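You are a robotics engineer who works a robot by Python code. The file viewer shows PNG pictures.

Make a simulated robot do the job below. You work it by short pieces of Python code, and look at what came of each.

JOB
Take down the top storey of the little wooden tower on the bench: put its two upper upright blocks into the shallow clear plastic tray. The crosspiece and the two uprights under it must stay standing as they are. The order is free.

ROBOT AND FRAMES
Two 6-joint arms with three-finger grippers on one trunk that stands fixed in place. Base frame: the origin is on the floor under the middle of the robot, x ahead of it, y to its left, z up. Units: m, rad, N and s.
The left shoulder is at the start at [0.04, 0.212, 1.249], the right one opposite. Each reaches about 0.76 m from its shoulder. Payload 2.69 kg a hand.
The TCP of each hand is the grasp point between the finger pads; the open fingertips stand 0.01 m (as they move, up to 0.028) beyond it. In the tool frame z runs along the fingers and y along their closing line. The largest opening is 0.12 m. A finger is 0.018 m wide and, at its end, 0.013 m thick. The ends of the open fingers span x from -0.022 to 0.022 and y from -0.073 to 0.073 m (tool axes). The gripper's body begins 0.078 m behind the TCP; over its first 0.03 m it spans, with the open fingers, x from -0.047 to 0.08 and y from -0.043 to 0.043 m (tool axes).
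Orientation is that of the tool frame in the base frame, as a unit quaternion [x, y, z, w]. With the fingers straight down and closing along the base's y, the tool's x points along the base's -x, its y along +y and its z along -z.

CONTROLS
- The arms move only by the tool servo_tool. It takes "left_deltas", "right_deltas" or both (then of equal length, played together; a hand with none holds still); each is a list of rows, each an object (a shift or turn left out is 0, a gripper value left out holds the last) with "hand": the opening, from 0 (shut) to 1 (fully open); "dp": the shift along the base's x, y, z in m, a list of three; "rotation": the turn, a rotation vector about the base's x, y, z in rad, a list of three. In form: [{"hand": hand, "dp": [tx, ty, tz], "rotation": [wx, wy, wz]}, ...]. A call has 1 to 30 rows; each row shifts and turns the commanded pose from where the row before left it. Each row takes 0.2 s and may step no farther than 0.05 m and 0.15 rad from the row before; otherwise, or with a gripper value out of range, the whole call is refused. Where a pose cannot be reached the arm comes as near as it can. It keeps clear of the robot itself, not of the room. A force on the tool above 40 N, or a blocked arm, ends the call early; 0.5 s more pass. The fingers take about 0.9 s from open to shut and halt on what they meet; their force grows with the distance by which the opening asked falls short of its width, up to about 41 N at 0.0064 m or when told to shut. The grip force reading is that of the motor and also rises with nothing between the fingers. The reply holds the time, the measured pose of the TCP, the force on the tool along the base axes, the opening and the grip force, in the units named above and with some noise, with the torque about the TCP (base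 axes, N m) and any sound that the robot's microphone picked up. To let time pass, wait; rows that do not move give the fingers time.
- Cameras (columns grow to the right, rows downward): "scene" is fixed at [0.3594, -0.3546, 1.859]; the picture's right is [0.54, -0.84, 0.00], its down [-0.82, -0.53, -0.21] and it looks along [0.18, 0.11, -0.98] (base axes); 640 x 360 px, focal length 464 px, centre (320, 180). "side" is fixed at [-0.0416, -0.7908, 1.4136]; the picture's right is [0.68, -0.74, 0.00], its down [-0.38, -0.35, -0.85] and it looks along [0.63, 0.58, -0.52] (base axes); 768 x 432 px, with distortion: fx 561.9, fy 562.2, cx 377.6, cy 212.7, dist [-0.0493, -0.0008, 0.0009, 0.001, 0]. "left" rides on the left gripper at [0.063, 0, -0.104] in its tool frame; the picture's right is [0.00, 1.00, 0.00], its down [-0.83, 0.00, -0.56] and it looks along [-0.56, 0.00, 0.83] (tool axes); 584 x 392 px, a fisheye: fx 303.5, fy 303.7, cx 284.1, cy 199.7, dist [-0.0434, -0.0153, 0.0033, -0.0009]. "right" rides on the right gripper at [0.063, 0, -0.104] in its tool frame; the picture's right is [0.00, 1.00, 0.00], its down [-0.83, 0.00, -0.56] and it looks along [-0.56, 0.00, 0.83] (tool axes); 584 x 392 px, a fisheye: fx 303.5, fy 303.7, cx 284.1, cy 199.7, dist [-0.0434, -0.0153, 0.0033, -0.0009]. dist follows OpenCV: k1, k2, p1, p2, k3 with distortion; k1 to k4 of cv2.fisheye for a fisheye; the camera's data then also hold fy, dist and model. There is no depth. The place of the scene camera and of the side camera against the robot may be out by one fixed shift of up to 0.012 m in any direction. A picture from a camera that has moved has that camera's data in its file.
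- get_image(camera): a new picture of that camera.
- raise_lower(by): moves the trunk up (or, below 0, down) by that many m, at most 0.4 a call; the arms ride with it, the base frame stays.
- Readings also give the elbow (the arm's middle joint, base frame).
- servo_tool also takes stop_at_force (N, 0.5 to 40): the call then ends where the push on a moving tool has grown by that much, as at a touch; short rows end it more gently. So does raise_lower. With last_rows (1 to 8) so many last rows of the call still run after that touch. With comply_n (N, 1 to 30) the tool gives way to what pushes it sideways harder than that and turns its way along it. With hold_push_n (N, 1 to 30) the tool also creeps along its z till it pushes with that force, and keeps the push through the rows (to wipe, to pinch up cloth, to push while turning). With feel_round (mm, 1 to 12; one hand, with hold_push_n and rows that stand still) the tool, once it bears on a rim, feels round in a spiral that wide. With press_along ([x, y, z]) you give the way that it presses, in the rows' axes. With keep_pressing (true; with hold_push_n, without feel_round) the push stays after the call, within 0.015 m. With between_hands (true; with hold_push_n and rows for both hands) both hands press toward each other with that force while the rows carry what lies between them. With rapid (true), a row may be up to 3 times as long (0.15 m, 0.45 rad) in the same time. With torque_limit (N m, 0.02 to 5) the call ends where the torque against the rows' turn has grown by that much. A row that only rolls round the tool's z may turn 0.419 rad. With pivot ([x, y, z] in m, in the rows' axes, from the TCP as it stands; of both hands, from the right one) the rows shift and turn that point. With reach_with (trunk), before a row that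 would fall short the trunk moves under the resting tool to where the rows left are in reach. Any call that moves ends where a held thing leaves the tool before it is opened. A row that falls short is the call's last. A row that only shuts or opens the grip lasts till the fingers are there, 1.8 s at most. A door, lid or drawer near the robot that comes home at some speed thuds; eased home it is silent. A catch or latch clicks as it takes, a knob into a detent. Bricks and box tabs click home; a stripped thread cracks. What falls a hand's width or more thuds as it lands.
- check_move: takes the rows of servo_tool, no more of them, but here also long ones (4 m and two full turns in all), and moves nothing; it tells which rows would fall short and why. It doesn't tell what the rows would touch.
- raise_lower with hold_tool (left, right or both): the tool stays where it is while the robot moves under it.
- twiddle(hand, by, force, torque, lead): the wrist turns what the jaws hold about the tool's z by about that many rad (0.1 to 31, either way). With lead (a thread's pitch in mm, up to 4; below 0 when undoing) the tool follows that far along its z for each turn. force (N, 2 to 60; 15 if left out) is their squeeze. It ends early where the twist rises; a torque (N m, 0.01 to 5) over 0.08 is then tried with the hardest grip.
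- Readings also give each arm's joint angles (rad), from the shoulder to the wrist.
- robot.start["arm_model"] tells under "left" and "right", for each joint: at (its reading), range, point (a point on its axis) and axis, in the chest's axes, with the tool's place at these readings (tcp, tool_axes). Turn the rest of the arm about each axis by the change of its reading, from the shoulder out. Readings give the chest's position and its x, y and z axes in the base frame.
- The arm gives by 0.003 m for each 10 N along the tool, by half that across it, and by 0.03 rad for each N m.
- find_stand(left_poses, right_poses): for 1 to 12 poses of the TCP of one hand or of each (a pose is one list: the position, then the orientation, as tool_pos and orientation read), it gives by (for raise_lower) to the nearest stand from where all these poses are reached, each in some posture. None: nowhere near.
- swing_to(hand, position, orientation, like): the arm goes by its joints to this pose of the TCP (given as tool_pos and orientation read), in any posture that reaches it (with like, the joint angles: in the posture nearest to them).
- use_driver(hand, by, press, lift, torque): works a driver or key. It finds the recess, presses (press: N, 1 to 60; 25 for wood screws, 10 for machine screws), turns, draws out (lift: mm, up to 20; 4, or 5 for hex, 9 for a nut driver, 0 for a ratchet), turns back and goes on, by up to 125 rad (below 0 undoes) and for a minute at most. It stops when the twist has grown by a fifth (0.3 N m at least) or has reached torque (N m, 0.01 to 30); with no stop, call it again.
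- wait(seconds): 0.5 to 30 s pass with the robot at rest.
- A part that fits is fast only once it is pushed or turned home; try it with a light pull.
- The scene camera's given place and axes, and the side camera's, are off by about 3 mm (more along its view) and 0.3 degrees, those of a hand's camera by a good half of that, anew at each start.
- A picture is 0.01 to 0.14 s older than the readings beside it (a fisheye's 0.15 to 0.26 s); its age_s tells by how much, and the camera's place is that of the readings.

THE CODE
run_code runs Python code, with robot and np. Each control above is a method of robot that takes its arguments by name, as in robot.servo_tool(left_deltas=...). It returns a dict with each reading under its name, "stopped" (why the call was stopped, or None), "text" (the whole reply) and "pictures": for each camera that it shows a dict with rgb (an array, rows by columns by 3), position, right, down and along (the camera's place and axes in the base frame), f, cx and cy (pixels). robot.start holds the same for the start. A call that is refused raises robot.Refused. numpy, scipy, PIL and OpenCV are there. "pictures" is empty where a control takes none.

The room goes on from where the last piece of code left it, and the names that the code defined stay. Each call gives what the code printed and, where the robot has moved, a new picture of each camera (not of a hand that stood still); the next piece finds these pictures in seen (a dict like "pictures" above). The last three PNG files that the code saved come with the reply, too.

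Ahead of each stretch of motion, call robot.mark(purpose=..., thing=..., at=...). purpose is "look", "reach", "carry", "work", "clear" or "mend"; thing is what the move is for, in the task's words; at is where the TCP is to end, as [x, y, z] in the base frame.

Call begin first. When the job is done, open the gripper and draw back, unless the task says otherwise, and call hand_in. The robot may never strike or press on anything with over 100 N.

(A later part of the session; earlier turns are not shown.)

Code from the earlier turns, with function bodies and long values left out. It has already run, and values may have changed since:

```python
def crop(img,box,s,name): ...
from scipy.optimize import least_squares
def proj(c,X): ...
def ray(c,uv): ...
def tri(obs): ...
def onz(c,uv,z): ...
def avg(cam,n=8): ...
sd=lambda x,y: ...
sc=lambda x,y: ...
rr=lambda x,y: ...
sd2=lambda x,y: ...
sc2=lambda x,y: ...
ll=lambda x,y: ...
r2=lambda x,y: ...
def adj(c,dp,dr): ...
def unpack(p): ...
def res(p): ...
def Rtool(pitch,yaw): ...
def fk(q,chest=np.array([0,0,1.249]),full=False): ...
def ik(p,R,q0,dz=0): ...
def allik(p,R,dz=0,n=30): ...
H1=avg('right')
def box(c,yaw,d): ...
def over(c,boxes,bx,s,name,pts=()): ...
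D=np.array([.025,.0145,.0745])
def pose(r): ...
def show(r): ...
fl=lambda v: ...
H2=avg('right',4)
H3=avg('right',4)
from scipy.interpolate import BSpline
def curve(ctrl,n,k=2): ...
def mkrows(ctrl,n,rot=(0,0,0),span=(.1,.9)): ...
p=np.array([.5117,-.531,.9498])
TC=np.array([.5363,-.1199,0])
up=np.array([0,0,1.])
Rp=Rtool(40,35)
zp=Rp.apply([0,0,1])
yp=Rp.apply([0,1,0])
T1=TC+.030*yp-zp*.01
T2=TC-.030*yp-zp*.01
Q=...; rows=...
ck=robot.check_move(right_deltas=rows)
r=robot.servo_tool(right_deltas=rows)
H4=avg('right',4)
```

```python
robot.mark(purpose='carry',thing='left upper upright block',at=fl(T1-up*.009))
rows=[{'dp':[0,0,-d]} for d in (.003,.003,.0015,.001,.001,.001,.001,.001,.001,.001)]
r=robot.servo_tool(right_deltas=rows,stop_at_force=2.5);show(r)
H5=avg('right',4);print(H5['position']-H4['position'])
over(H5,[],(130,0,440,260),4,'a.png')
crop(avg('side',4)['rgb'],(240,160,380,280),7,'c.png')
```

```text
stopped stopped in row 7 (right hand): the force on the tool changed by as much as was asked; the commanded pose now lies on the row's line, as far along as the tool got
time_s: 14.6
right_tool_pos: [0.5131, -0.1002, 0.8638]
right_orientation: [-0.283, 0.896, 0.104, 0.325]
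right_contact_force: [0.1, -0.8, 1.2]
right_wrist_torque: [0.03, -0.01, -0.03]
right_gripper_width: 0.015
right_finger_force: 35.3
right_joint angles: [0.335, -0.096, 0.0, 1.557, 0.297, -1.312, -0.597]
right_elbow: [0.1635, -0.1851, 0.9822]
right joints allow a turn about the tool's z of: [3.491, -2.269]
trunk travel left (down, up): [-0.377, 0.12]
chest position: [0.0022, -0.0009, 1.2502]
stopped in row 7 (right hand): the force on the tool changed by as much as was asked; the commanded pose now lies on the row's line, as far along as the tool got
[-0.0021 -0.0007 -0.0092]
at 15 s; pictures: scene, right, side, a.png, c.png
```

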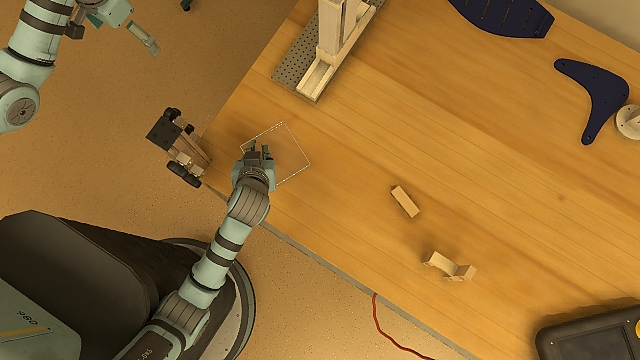

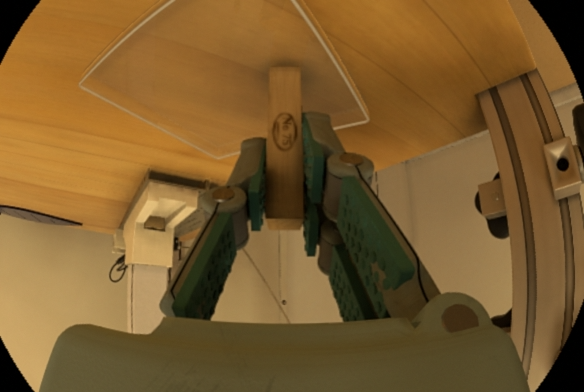

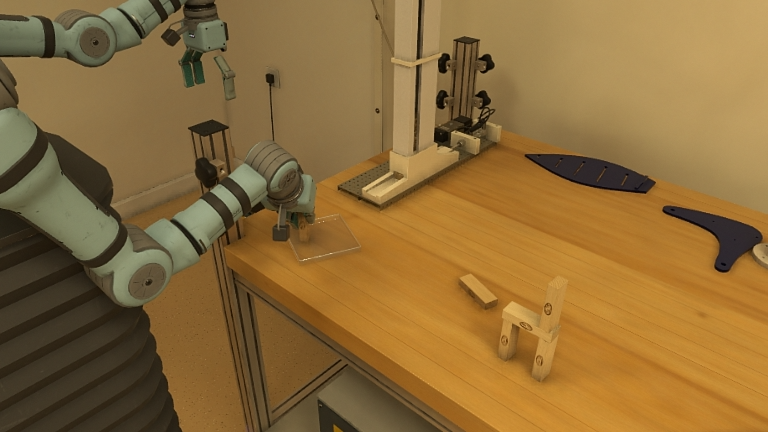

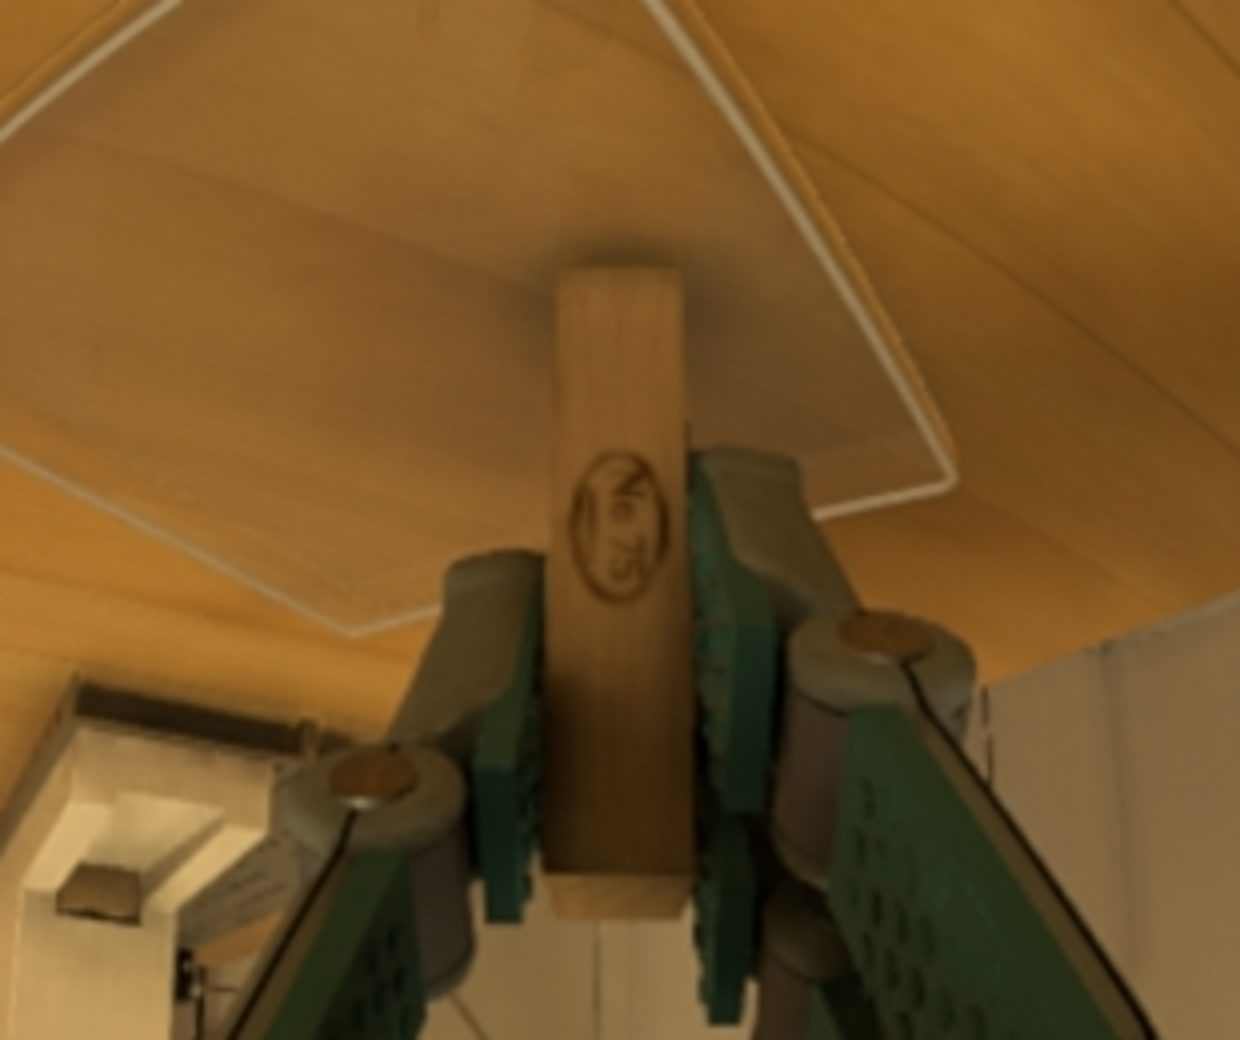

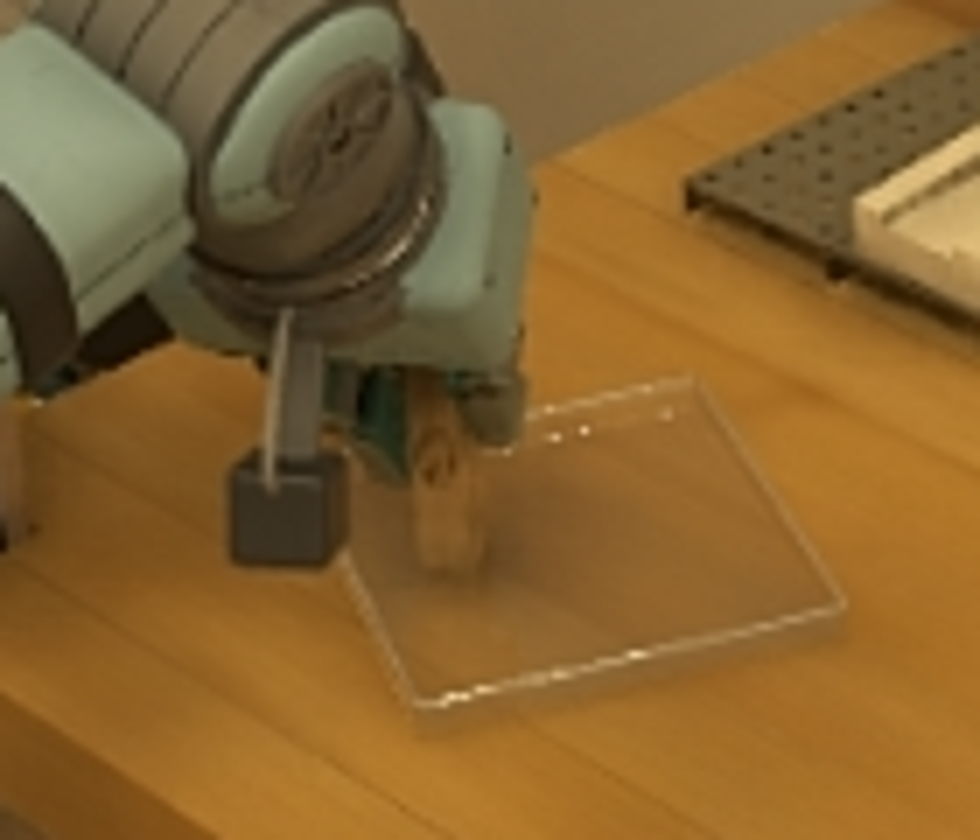

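```python
p,Rn=pose(r)
robot.mark(purpose='clear',thing='left upper upright block',at=fl(p))
r=robot.servo_tool(right_deltas=[{'hand':.0165/.12},{'hand':.026/.12},{'hand':.042/.12}]);show(r)
```

```text
stopped None
time_s: 15.5
right_tool_pos: [0.5122, -0.0994, 0.863]
right_orientation: [-0.283, 0.896, 0.104, 0.325]
right_contact_force: [-0.6, 0.9, 0.0]
right_mean force: [0.09, 0.03, 0.38]
right_wrist_torque: [0.02, -0.01, 0.0]
right_gripper_width: 0.0422
right_finger_force: 0.0
right_joint angles: [0.333, -0.094, 0.0, 1.559, 0.298, -1.312, -0.599]
right_elbow: [0.1635, -0.1851, 0.9822]
right joints allow a turn about the tool's z of: [3.491, -2.269]
trunk travel left (down, up): [-0.377, 0.12]
chest position: [0.0023, -0.0008, 1.2502]
at 16 s; pictures: scene, right, side
```

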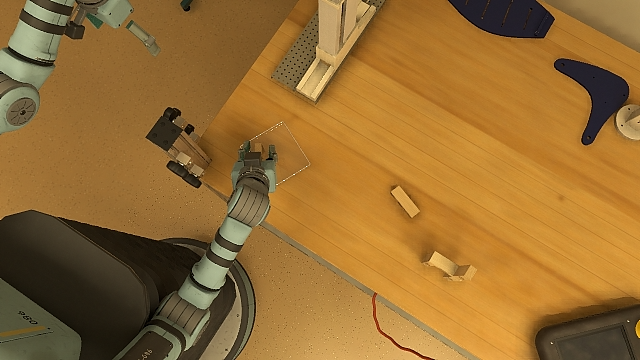

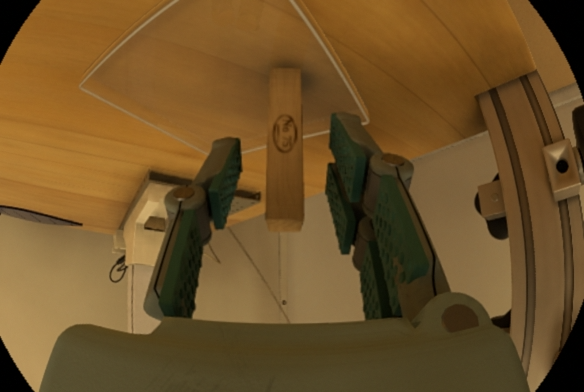

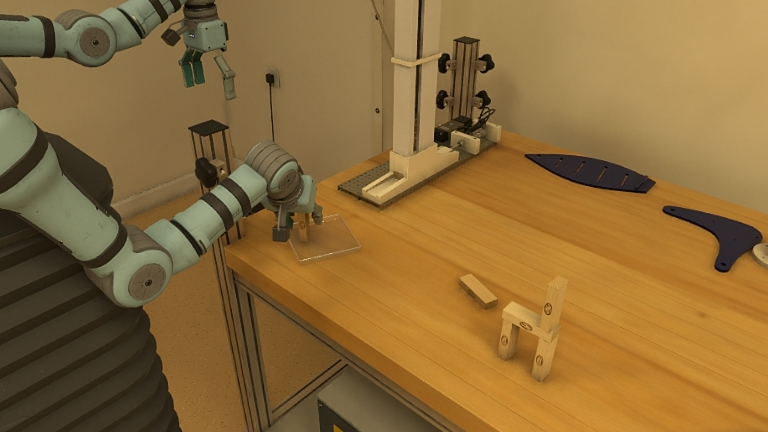

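```python
h1=lambda x,y:(170+x/7-.5,y/7-.5);h3=lambda x,y:(130+x/4-.5,y/4-.5)
# vertex index = 4*far+2*left+top
ob=[(H1,1,h1(118,953)),(H1,3,h1(268,945)),(H1,7,h1(318,1058)),(H1,5,h1(183,1060)),(H1,2,h1(355,357)),(H1,0,h1(228,368)),
    (H3,1,h3(17,862)),(H3,3,h3(137,872)),(H3,7,h3(207,918)),(H3,2,h3(226,295)),(H3,0,h3(124,305))]
for sel in (ob[:6],ob[6:]):
    f=lambda x:np.concatenate([proj(c,box(x[:3],x[3],np.array([.025,.0148,.0745]))[i])[0]-uv for c,i,uv in sel])
    o=least_squares(f,[.517,-.588,.926,-3]);print(o.x,o.fun.round(1))
print([onz(H1,h1(*u),.9625) for u in ((724,926),(890,927),(880,1045),(730,1043))])
p=np.array([.5126,-.0997,.8632])
B=np.array([.517,-.5884,.943]);Rb=Rtool(40,-4);zb=Rb.apply([0,0,1])
preB=B-zb*.072
rows,Q=mkrows([p,p-zp*.05+up*.005,p-zp*.085+up*.015,[.46,-.22,.965],[.455,-.45,1.005],B-zb*.09,preB],22,rot=(0,0,np.radians(-39)),span=(.15,.92))
print(Q,max(np.linalg.norm(x['dp']) for x in rows))
print(robot.check_move(right_deltas=rows+[{'dp':fl(zb*.062)},{'dp':[0,0,.04]}])['text'])
```

```text
[ 0.5185 -0.5887  0.9238 -3.7931] [-0.4 -0.5  0.  -0.3  0.3  0.2 -0.2  0.4  0.4  0.2 -0.1  0.2]
[ 0.5206 -0.5892  0.9268 -4.4369] [-0.6  1.  -0.2 -0.7 -0.1 -0.5  0.8  0.1  0.2  0.3]
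[array([ 0.505 , -0.5388,  0.9625]), array([ 0.506 , -0.5245,  0.9625]), array([ 0.5297, -0.5258,  0.9625]), array([ 0.5285, -0.5403,  0.9625])]
[[ 0.5126 -0.0997  0.8632]
 [ 0.5112 -0.1007  0.8655]
 [ 0.5071 -0.1036  0.8723]
 [ 0.5004 -0.1083  0.8835]
 [ 0.4912 -0.1147  0.8991]
 [ 0.4802 -0.1224  0.9188]
 [ 0.4701 -0.1374  0.9395]
 [ 0.4648 -0.1662  0.9517]
 [ 0.4622 -0.2002  0.9597]
 [ 0.4604 -0.2367  0.9671]
 [ 0.459  -0.275   0.9743]
 [ 0.458  -0.3141  0.9813]
 [ 0.4571 -0.3532  0.9881]
 [ 0.4565 -0.3917  0.9943]
 [ 0.4562 -0.4287  0.9996]
 [ 0.4562 -0.4634  1.0039]
 [ 0.4566 -0.4951  1.007 ]
 [ 0.4574 -0.5232  1.0088]
 [ 0.4588 -0.5471  1.0091]
 [ 0.4613 -0.566   1.0079]
 [ 0.4649 -0.579   1.0048]
 [ 0.469  -0.5846  1.0003]
 [ 0.4708 -0.5852  0.9982]] 0.03975519514565516
every row is in reach
at 16 s; pictures: scene, side
```

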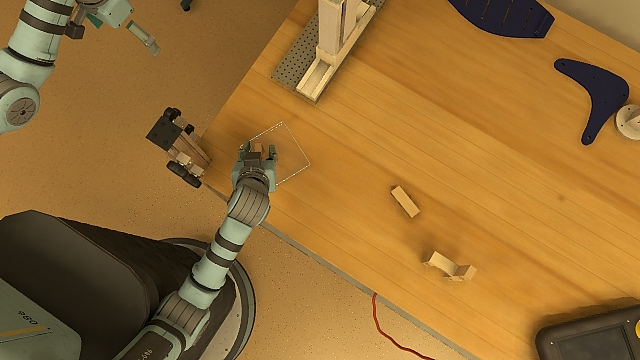

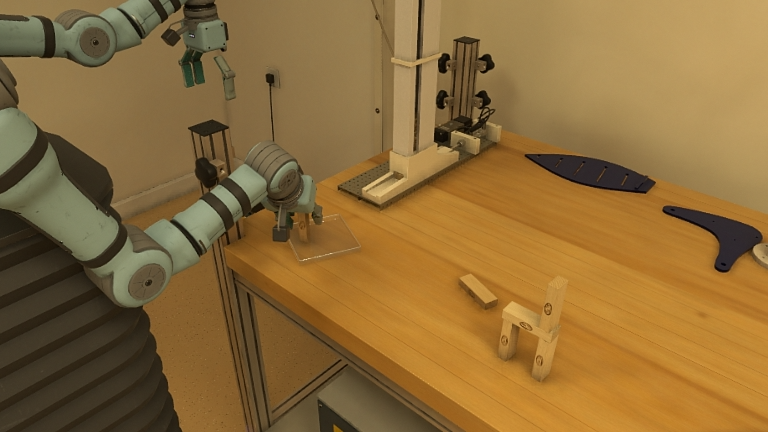

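```python
robot.mark(purpose='reach',thing='right upper upright block',at=fl(preB))
r=robot.servo_tool(right_deltas=rows);show(r);print(preB)
H6=avg('right',8);print(H6['position'],H6['right'])
bB=box([B[0],B[1],.963-.0372],-4,D)
over(H6,[bB],(230,0,400,185),6,'a.png')
crop(avg('side',4)['rgb'],(240,160,380,280),6,'c.png')
```

```text
stopped None
time_s: 20.2
right_tool_pos: [0.4694, -0.5868, 0.9992]
right_orientation: [0.031, 0.94, -0.01, 0.341]
right_contact_force: [0.0, -0.8, -0.7]
right_wrist_torque: [0.04, 0.03, 0.01]
right_gripper_width: 0.0422
right_finger_force: 0.1
right_joint angles: [0.368, 1.114, 0.0, 1.194, 1.222, -1.086, -0.311]
right_elbow: [0.11, -0.4729, 1.1384]
right joints allow a turn about the tool's z of: [3.316, -2.618]
trunk travel left (down, up): [-0.377, 0.12]
chest position: [0.0025, -0.0011, 1.2502]
[ 0.4708 -0.5852  0.9982]
[ 0.355  -0.58    1.0386] [ 0.0621  0.9981 -0.0018]
at 20 s; pictures: scene, right, side, a.png, c.png
```

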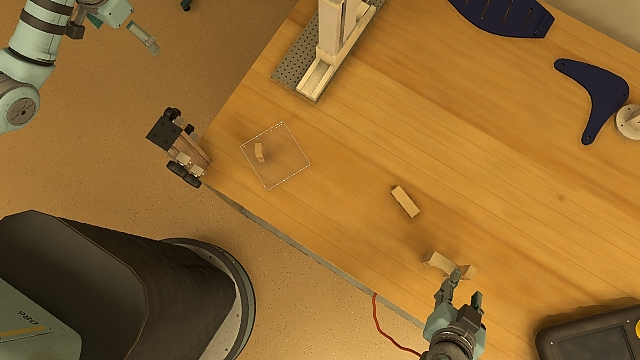

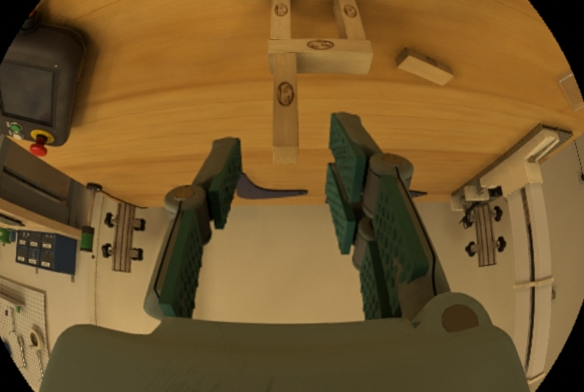

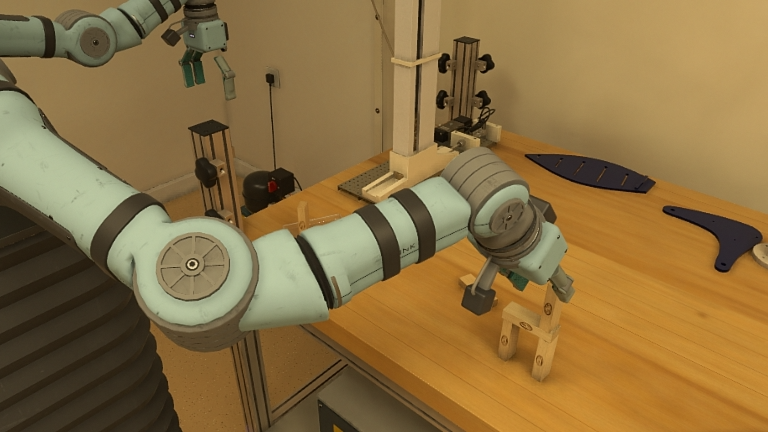

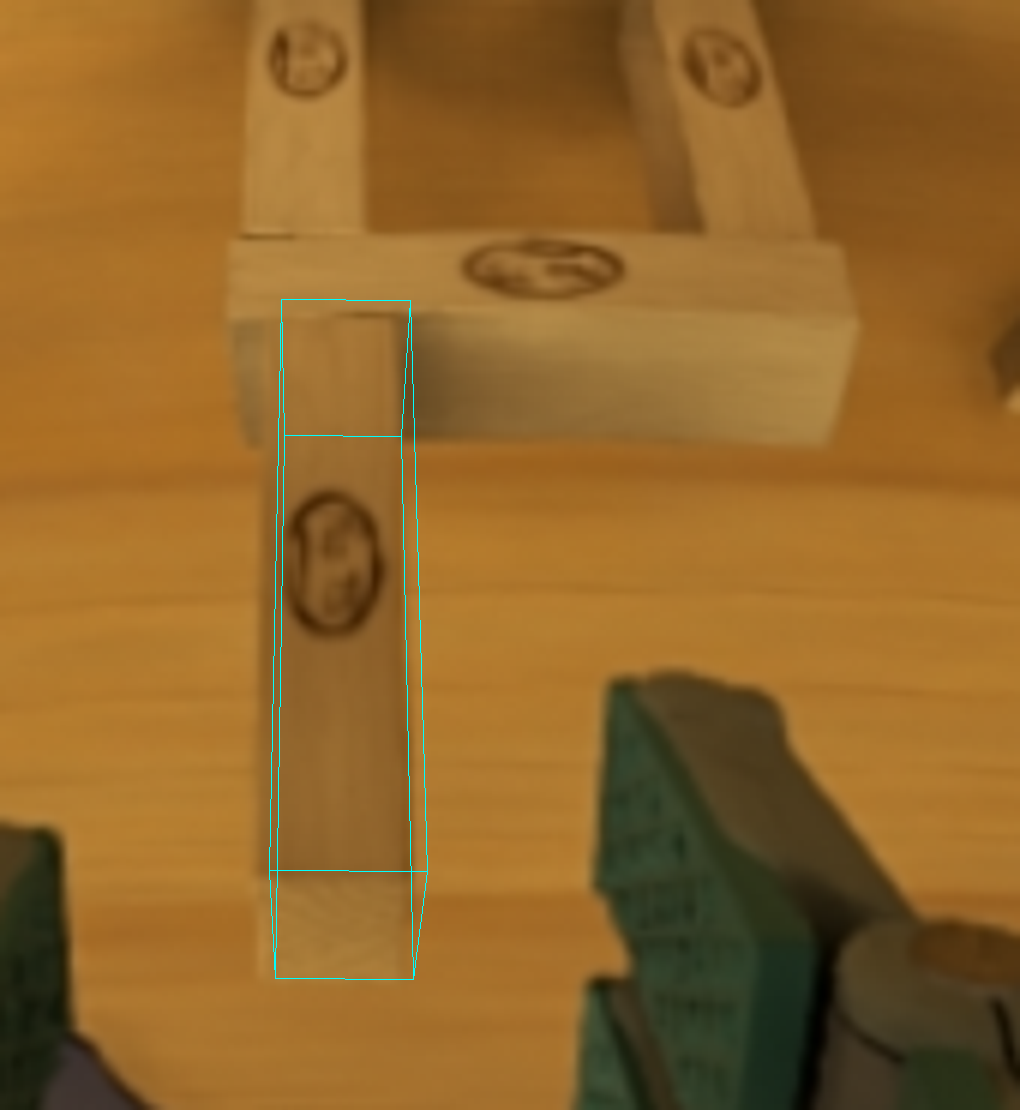

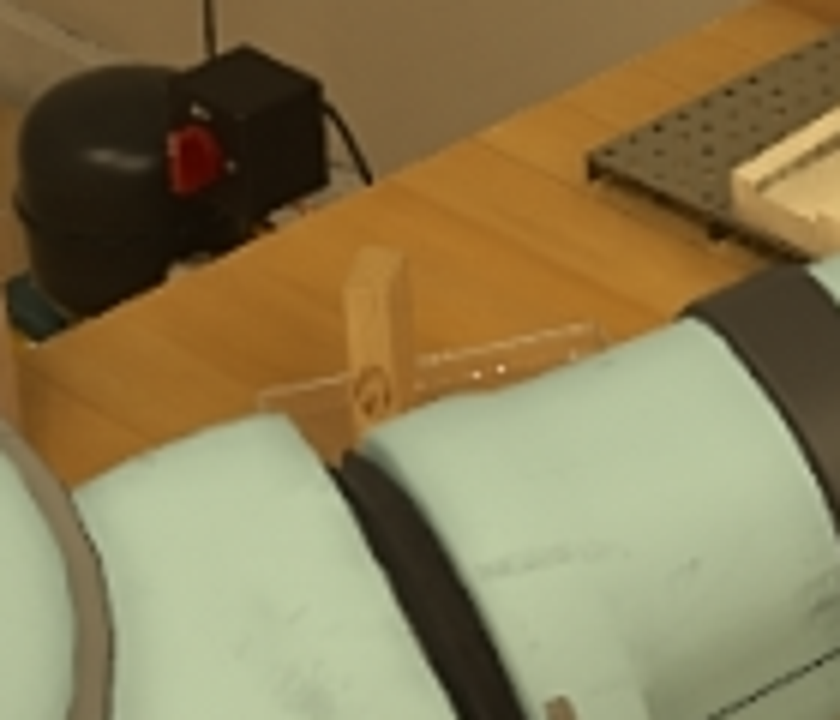

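```python
p,Rn=pose(r)
d=Rn.apply([0,.0004,.063]);print(d,p+d)
rows,Q=mkrows([p,p+d],8)
for x in rows:x['hand']=.036/.12
robot.mark(purpose='reach',thing='right upper upright block',at=fl(p+d))
r=robot.servo_tool(right_deltas=rows);show(r)
H7=avg('right',4)
over(H7,[],(130,0,400,300),4,'a.png')
```

```text
[ 0.0403 -0.0021 -0.0483] [ 0.5097 -0.5889  0.9509]
stopped None
time_s: 22.3
right_tool_pos: [0.5109, -0.5886, 0.9498]
right_orientation: [0.033, 0.94, -0.011, 0.341]
right_contact_force: [-0.5, 0.2, 0.0]
right_wrist_torque: [0.04, -0.01, 0.01]
right_gripper_width: 0.0359
right_finger_force: 0.0
right_joint angles: [0.644, 0.88, 0.0, 0.831, 1.016, -1.059, -0.555]
right_elbow: [0.1718, -0.4349, 1.117]
right joints allow a turn about the tool's z of: [3.491, -2.443]
trunk travel left (down, up): [-0.377, 0.12]
chest position: [0.0023, -0.0011, 1.2502]
at 22 s; pictures: scene, right, side, a.png
```

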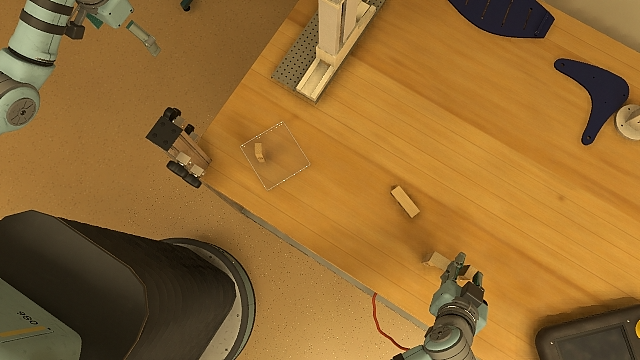

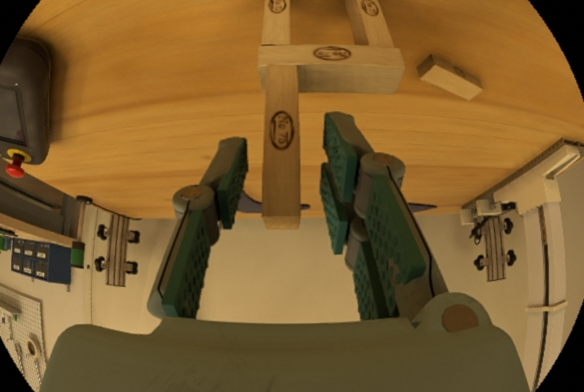

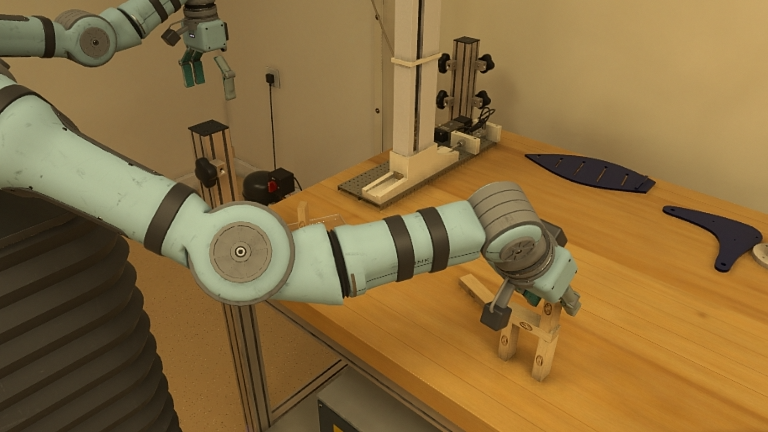

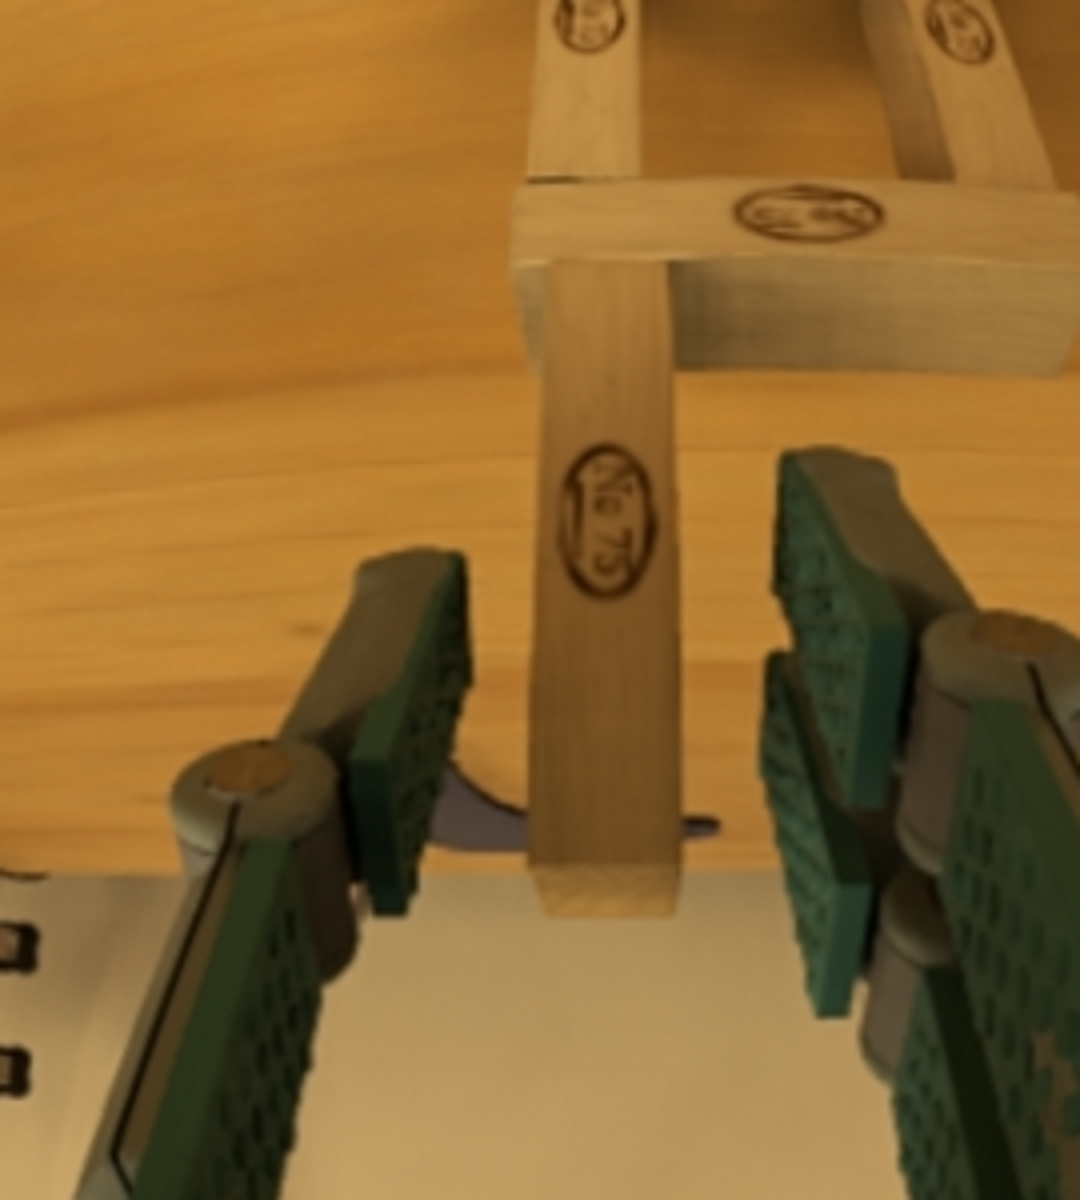

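```python
def logo(c):
    g=c['rgb'][108:153,:,0].astype(float)
    x0=268;w=g[:,x0:299];w=np.clip(np.median(w,axis=1,keepdims=True)-w-22,0,None)
    cols=np.where(w.sum(0)>0.2*w.sum(0).max())[0];return x0+(cols[0]+cols[-1])/2,cols[-1]-cols[0]
print(logo(H2),logo(H3),logo(H7))
p,Rn=pose(r)
robot.mark(purpose='reach',thing='right upper upright block',at=fl(p+[0,-.001,0]))
r=robot.servo_tool(right_deltas=[{'dp':[0,-.001,0],'hand':.028/.12},{'hand':.022/.12}]);show(r)
H8=avg('right',3);lg=logo(H8);print(lg)
if abs(lg[0]-284.4)<1.6 and 21<=lg[1]<=27:
    r=robot.servo_tool(right_deltas=[{'hand':.018/.12},{'hand':.0145/.12},{'hand':.009/.12}]);show(r)
H9=avg('right',3)
over(H9,[],(130,0,430,300),4,'a.png')
```

```text
(np.float64(285.5), np.int64(23)) (np.float64(293.5), np.int64(9)) (np.float64(282.5), np.int64(21))
stopped None
time_s: 23.4
right_tool_pos: [0.5107, -0.5881, 0.9502]
right_orientation: [0.032, 0.94, -0.01, 0.341]
right_contact_force: [0.7, -0.6, 0.5]
right_wrist_torque: [0.01, -0.01, 0.0]
right_gripper_width: 0.0221
right_finger_force: 0.2
right_joint angles: [0.651, 0.878, 0.0, 0.82, 1.016, -1.059, -0.562]
right_elbow: [0.1768, -0.4367, 1.1176]
right joints allow a turn about the tool's z of: [3.491, -2.443]
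trunk travel left (down, up): [-0.377, 0.12]
chest position: [0.0023, -0.0011, 1.2502]
(np.float64(285.0), np.int64(20))
at 23 s; pictures: scene, right, side, a.png
```

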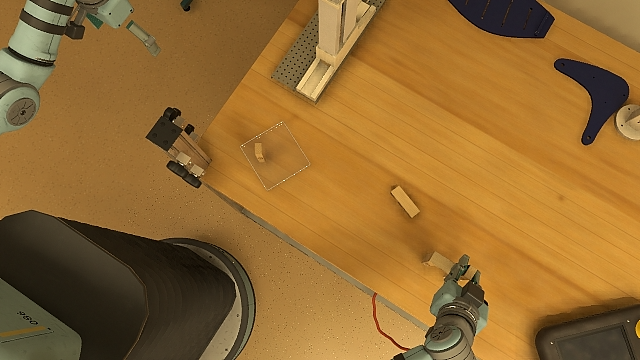

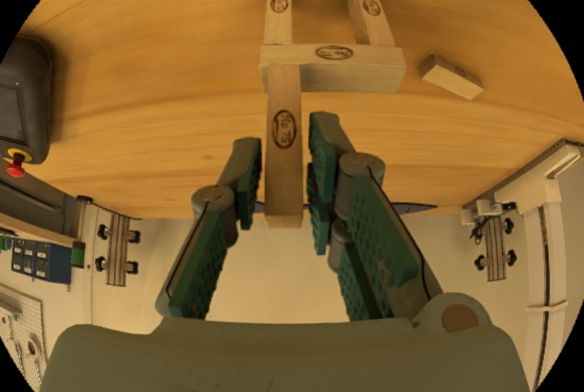

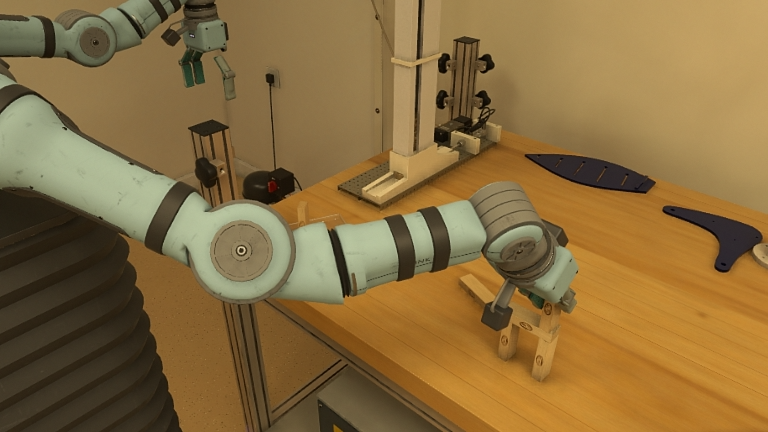

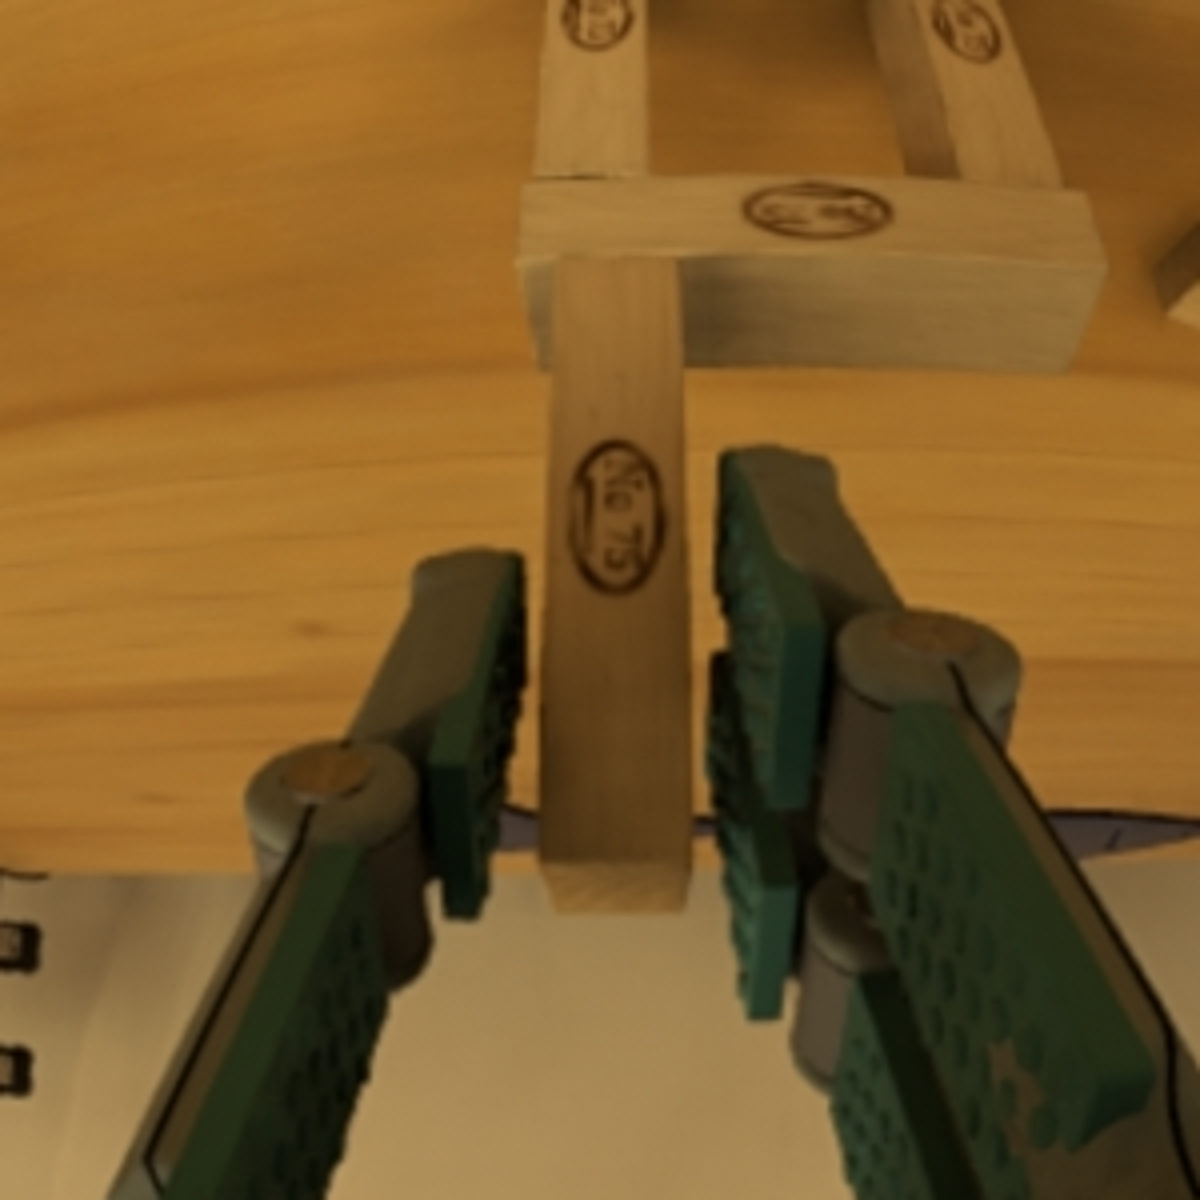

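```python
r=robot.servo_tool(right_deltas=[{'hand':.018/.12},{'hand':.0145/.12},{'hand':.009/.12}]);show(r)
H9=avg('right',3)
over(H9,[],(130,0,430,300),3,'a.png')
p=np.array([.5108,-.589,.950])
T2[2]=.871
rows,Q=mkrows([p,p+up*.02,p+up*.045+[0,.002,0],p+[0,.1,.045],T2+[0,-.1,.075],T2+up*.05,T2],22,rot=(0,0,np.radians(39)),span=(.08,.94))
print(Q,max(np.linalg.norm(x['dp']) for x in rows))
print(robot.check_move(right_deltas=rows+[{'dp':[0,0,-.01]}])['text'])
```

```text
stopped None
time_s: 24.7
right_tool_pos: [0.5126, -0.589, 0.9502]
right_orientation: [0.032, 0.94, -0.01, 0.341]
right_contact_force: [0.5, -0.5, -0.8]
right_mean force: [0.26, -0.01, -0.08]
right_wrist_torque: [0.0, 0.0, -0.01]
right_gripper_width: 0.0151
right_finger_force: 34.6
right_joint angles: [0.66, 0.878, 0.0, 0.81, 1.014, -1.061, -0.571]
right_elbow: [0.1782, -0.4353, 1.1205]
right joints allow a turn about the tool's z of: [3.491, -2.443]
trunk travel left (down, up): [-0.377, 0.12]
chest position: [0.0022, -0.0012, 1.2502]
[[ 0.5108 -0.589   0.95  ]
 [ 0.5108 -0.589   0.9527]
 [ 0.5108 -0.5889  0.9606]
 [ 0.5108 -0.5885  0.9736]
 [ 0.5108 -0.5826  0.9891]
 [ 0.5108 -0.561   0.9941]
 [ 0.5108 -0.5346  0.995 ]
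 [ 0.5123 -0.5049  0.9931]
 [ 0.5153 -0.4726  0.9891]
 [ 0.5195 -0.4383  0.9837]
 [ 0.5244 -0.4028  0.9772]
 [ 0.5298 -0.3668  0.9701]
 [ 0.5352 -0.3307  0.9627]
 [ 0.54   -0.2954  0.9553]
 [ 0.544  -0.2615  0.9481]
 [ 0.5469 -0.2297  0.941 ]
 [ 0.5482 -0.2007  0.9341]
 [ 0.5482 -0.1761  0.9248]
 [ 0.5482 -0.1595  0.9101]
 [ 0.5482 -0.1515  0.8943]
 [ 0.5482 -0.1488  0.8816]
 [ 0.5482 -0.1482  0.8737]
 [ 0.5482 -0.1482  0.871 ]] 0.03717229277020888
every row is in reach
at 25 s; pictures: scene, right, side, a.png
```

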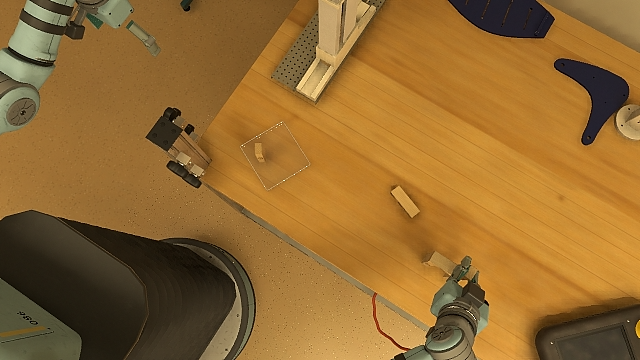

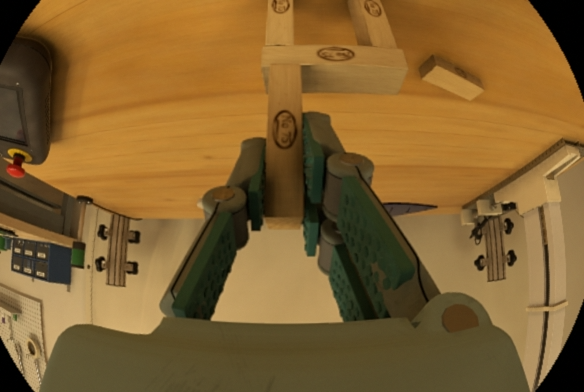

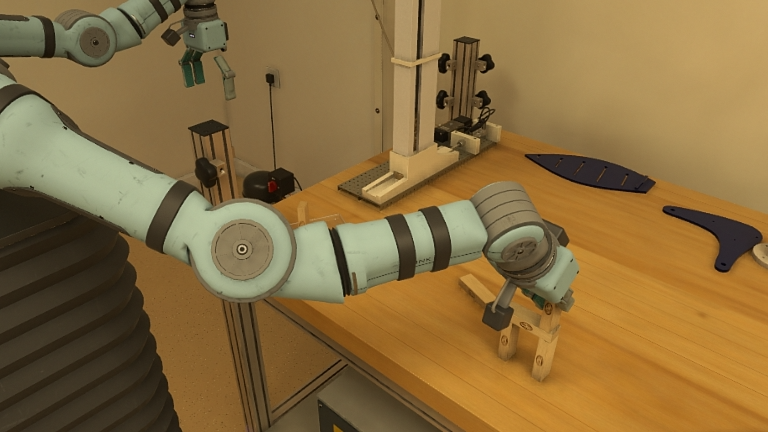

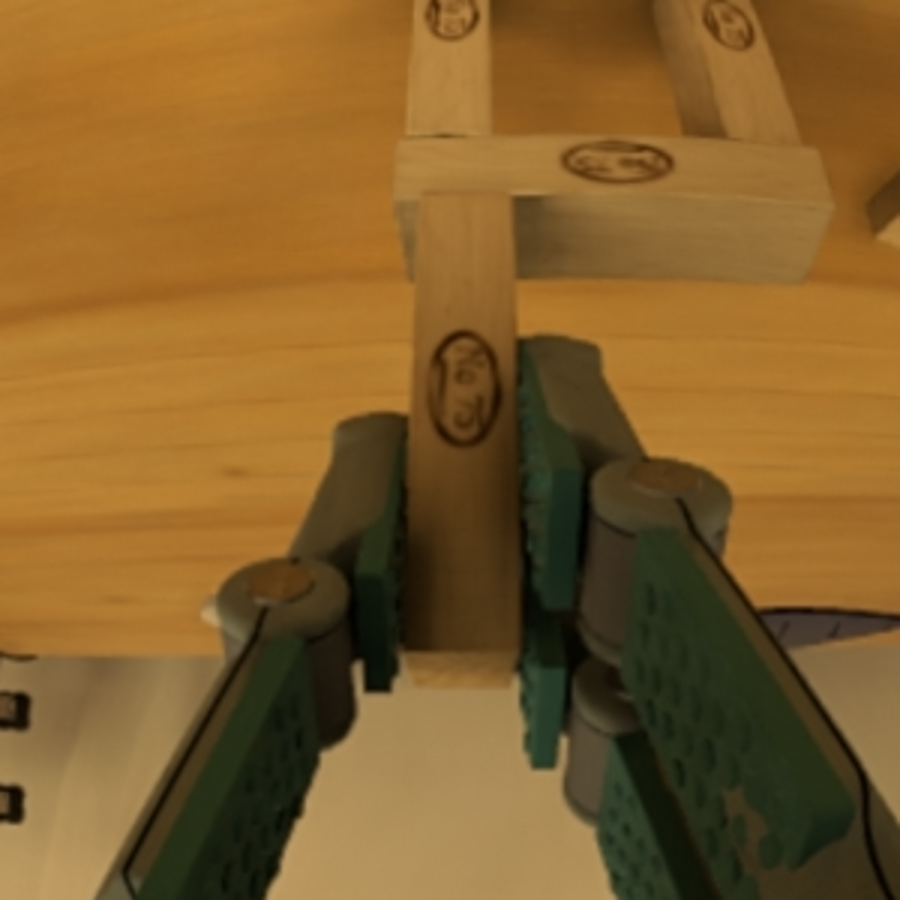

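```python
robot.mark(purpose='carry',thing='right upper upright block',at=fl(T2-up*.008))
r=robot.servo_tool(right_deltas=rows);show(r);print(T2)
sdv=avg('side',4)
crop(sdv['rgb'],(440,220,600,400),5,'b.png')
crop(sdv['rgb'],(250,160,390,280),7,'c.png')
```

```text
stopped None
time_s: 29.5
right_tool_pos: [0.5483, -0.1474, 0.8708]
right_orientation: [-0.283, 0.895, 0.104, 0.328]
right_contact_force: [-1.3, -0.1, 0.0]
right_wrist_torque: [-0.01, 0.01, 0.02]
right_gripper_width: 0.0151
right_finger_force: 34.5
right_joint angles: [0.457, 0.049, 0.0, 1.396, 0.449, -1.274, -0.623]
right_elbow: [0.1943, -0.2276, 1.0014]
right joints allow a turn about the tool's z of: [3.491, -2.269]
trunk travel left (down, up): [-0.377, 0.12]
chest position: [0.0024, -0.0009, 1.2502]
[ 0.5482 -0.1482  0.871 ]
at 30 s; pictures: scene, right, side, b.png, c.png
```

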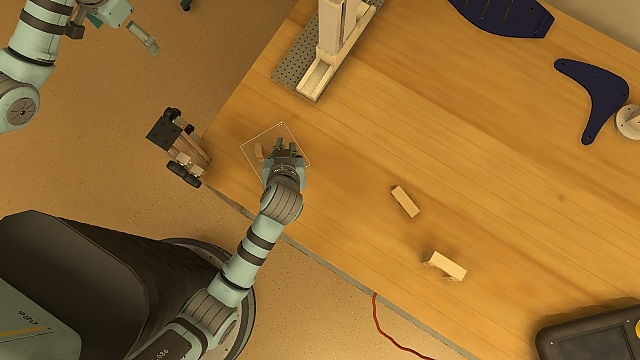

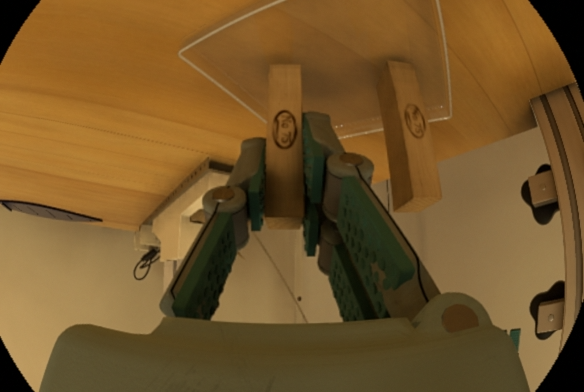

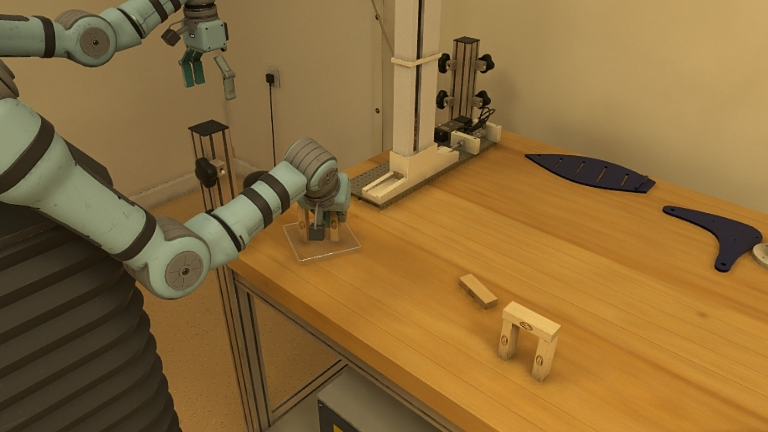

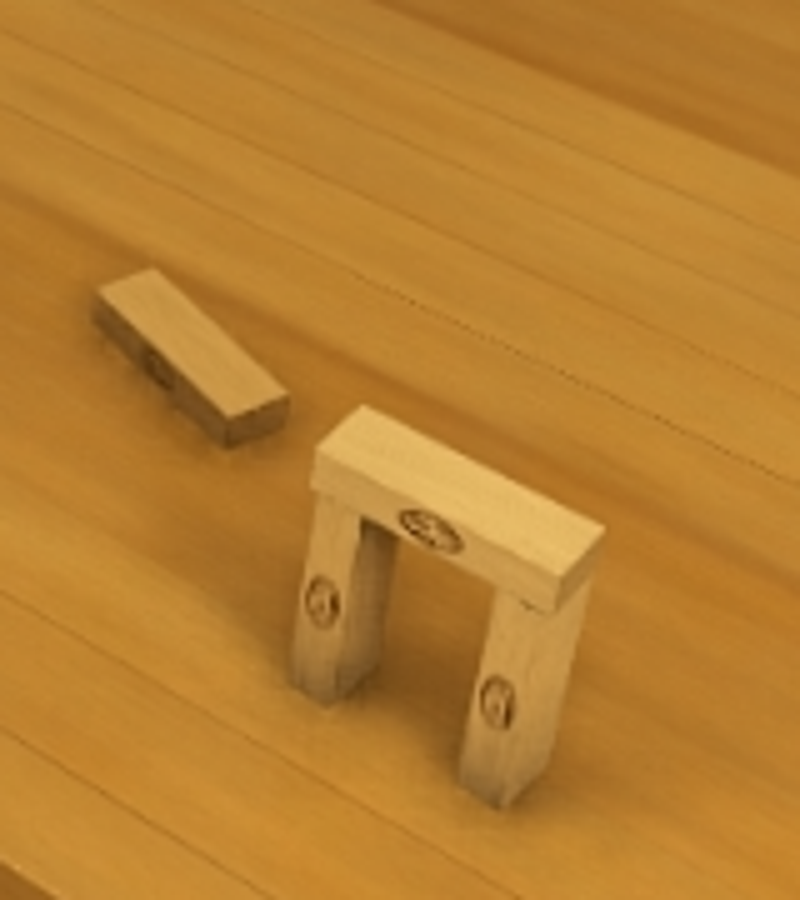

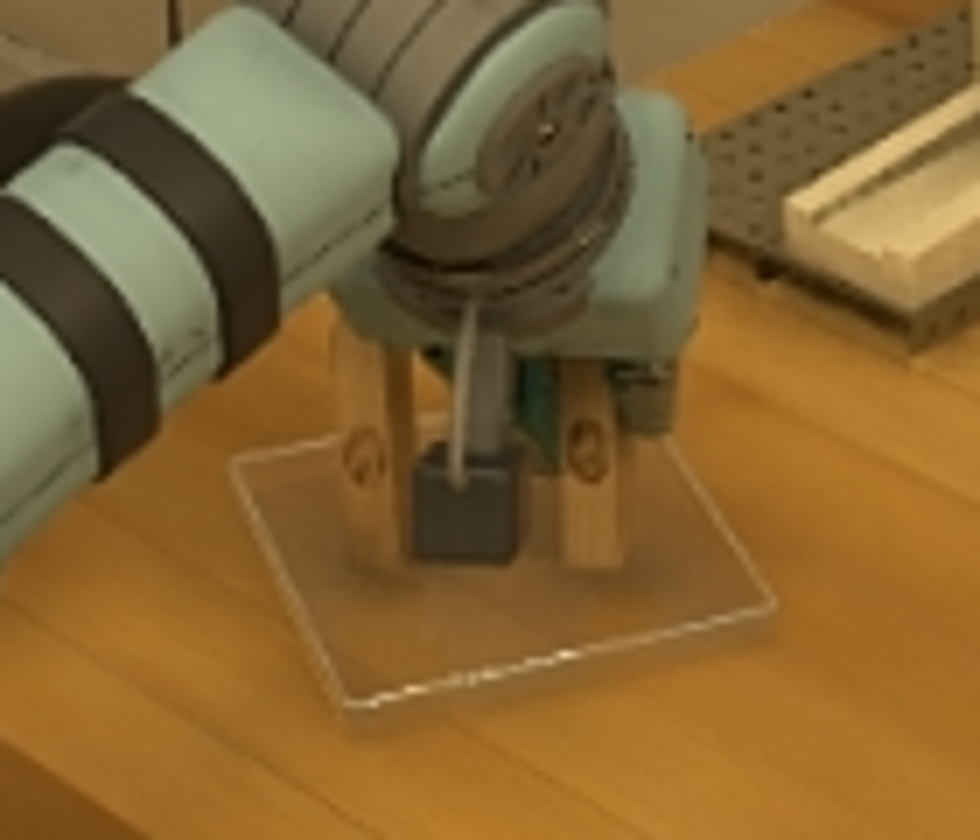

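```python
robot.mark(purpose='carry',thing='right upper upright block',at=fl(T2-up*.0075))
rows=[{'dp':[0,0,-d]} for d in (.003,.002,.0015,.001,.001,.001,.001,.001,.001,.001)]
r=robot.servo_tool(right_deltas=rows,stop_at_force=2.5);show(r)
p,Rn=pose(r)
if r['stopped'] and p[2]<.8655:
    robot.mark(purpose='clear',thing='right upper upright block',at=fl(p))
    r=robot.servo_tool(right_deltas=[{'hand':.0165/.12},{'hand':.026/.12},{'hand':.038/.12}]);show(r)
```

```text
stopped stopped in row 7 (right hand): the force on the tool changed by as much as was asked; the commanded pose now lies on the row's line, as far along as the tool got
time_s: 31.5
right_tool_pos: [0.5489, -0.1484, 0.8625]
right_orientation: [-0.283, 0.895, 0.104, 0.328]
right_contact_force: [-0.1, -0.3, 1.5]
right_wrist_torque: [-0.03, -0.01, 0.02]
right_gripper_width: 0.0151
right_finger_force: 34.6
right_joint angles: [0.457, 0.049, 0.0, 1.367, 0.45, -1.248, -0.635]
right_elbow: [0.1943, -0.2276, 1.0014]
right joints allow a turn about the tool's z of: [3.491, -2.269]
trunk travel left (down, up): [-0.377, 0.12]
chest position: [0.0021, -0.0009, 1.2502]
stopped in row 7 (right hand): the force on the tool changed by as much as was asked; the commanded pose now lies on the row's line, as far along as the tool got
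stopped None
time_s: 32.4
right_tool_pos: [0.5496, -0.1481, 0.8634]
right_orientation: [-0.282, 0.896, 0.103, 0.327]
right_contact_force: [-0.3, -0.6, -1.0]
right_mean force: [0.07, -0.24, 0.09]
right_wrist_torque: [0.0, 0.03, -0.02]
right_gripper_width: 0.0376
right_finger_force: 0.0
right_joint angles: [0.459, 0.047, 0.0, 1.361, 0.45, -1.246, -0.637]
right_elbow: [0.1943, -0.2276, 1.0014]
right joints allow a turn about the tool's z of: [3.491, -2.269]
trunk travel left (down, up): [-0.377, 0.12]
chest position: [0.0023, -0.0009, 1.2502]
at 32 s; pictures: scene, right, side
```

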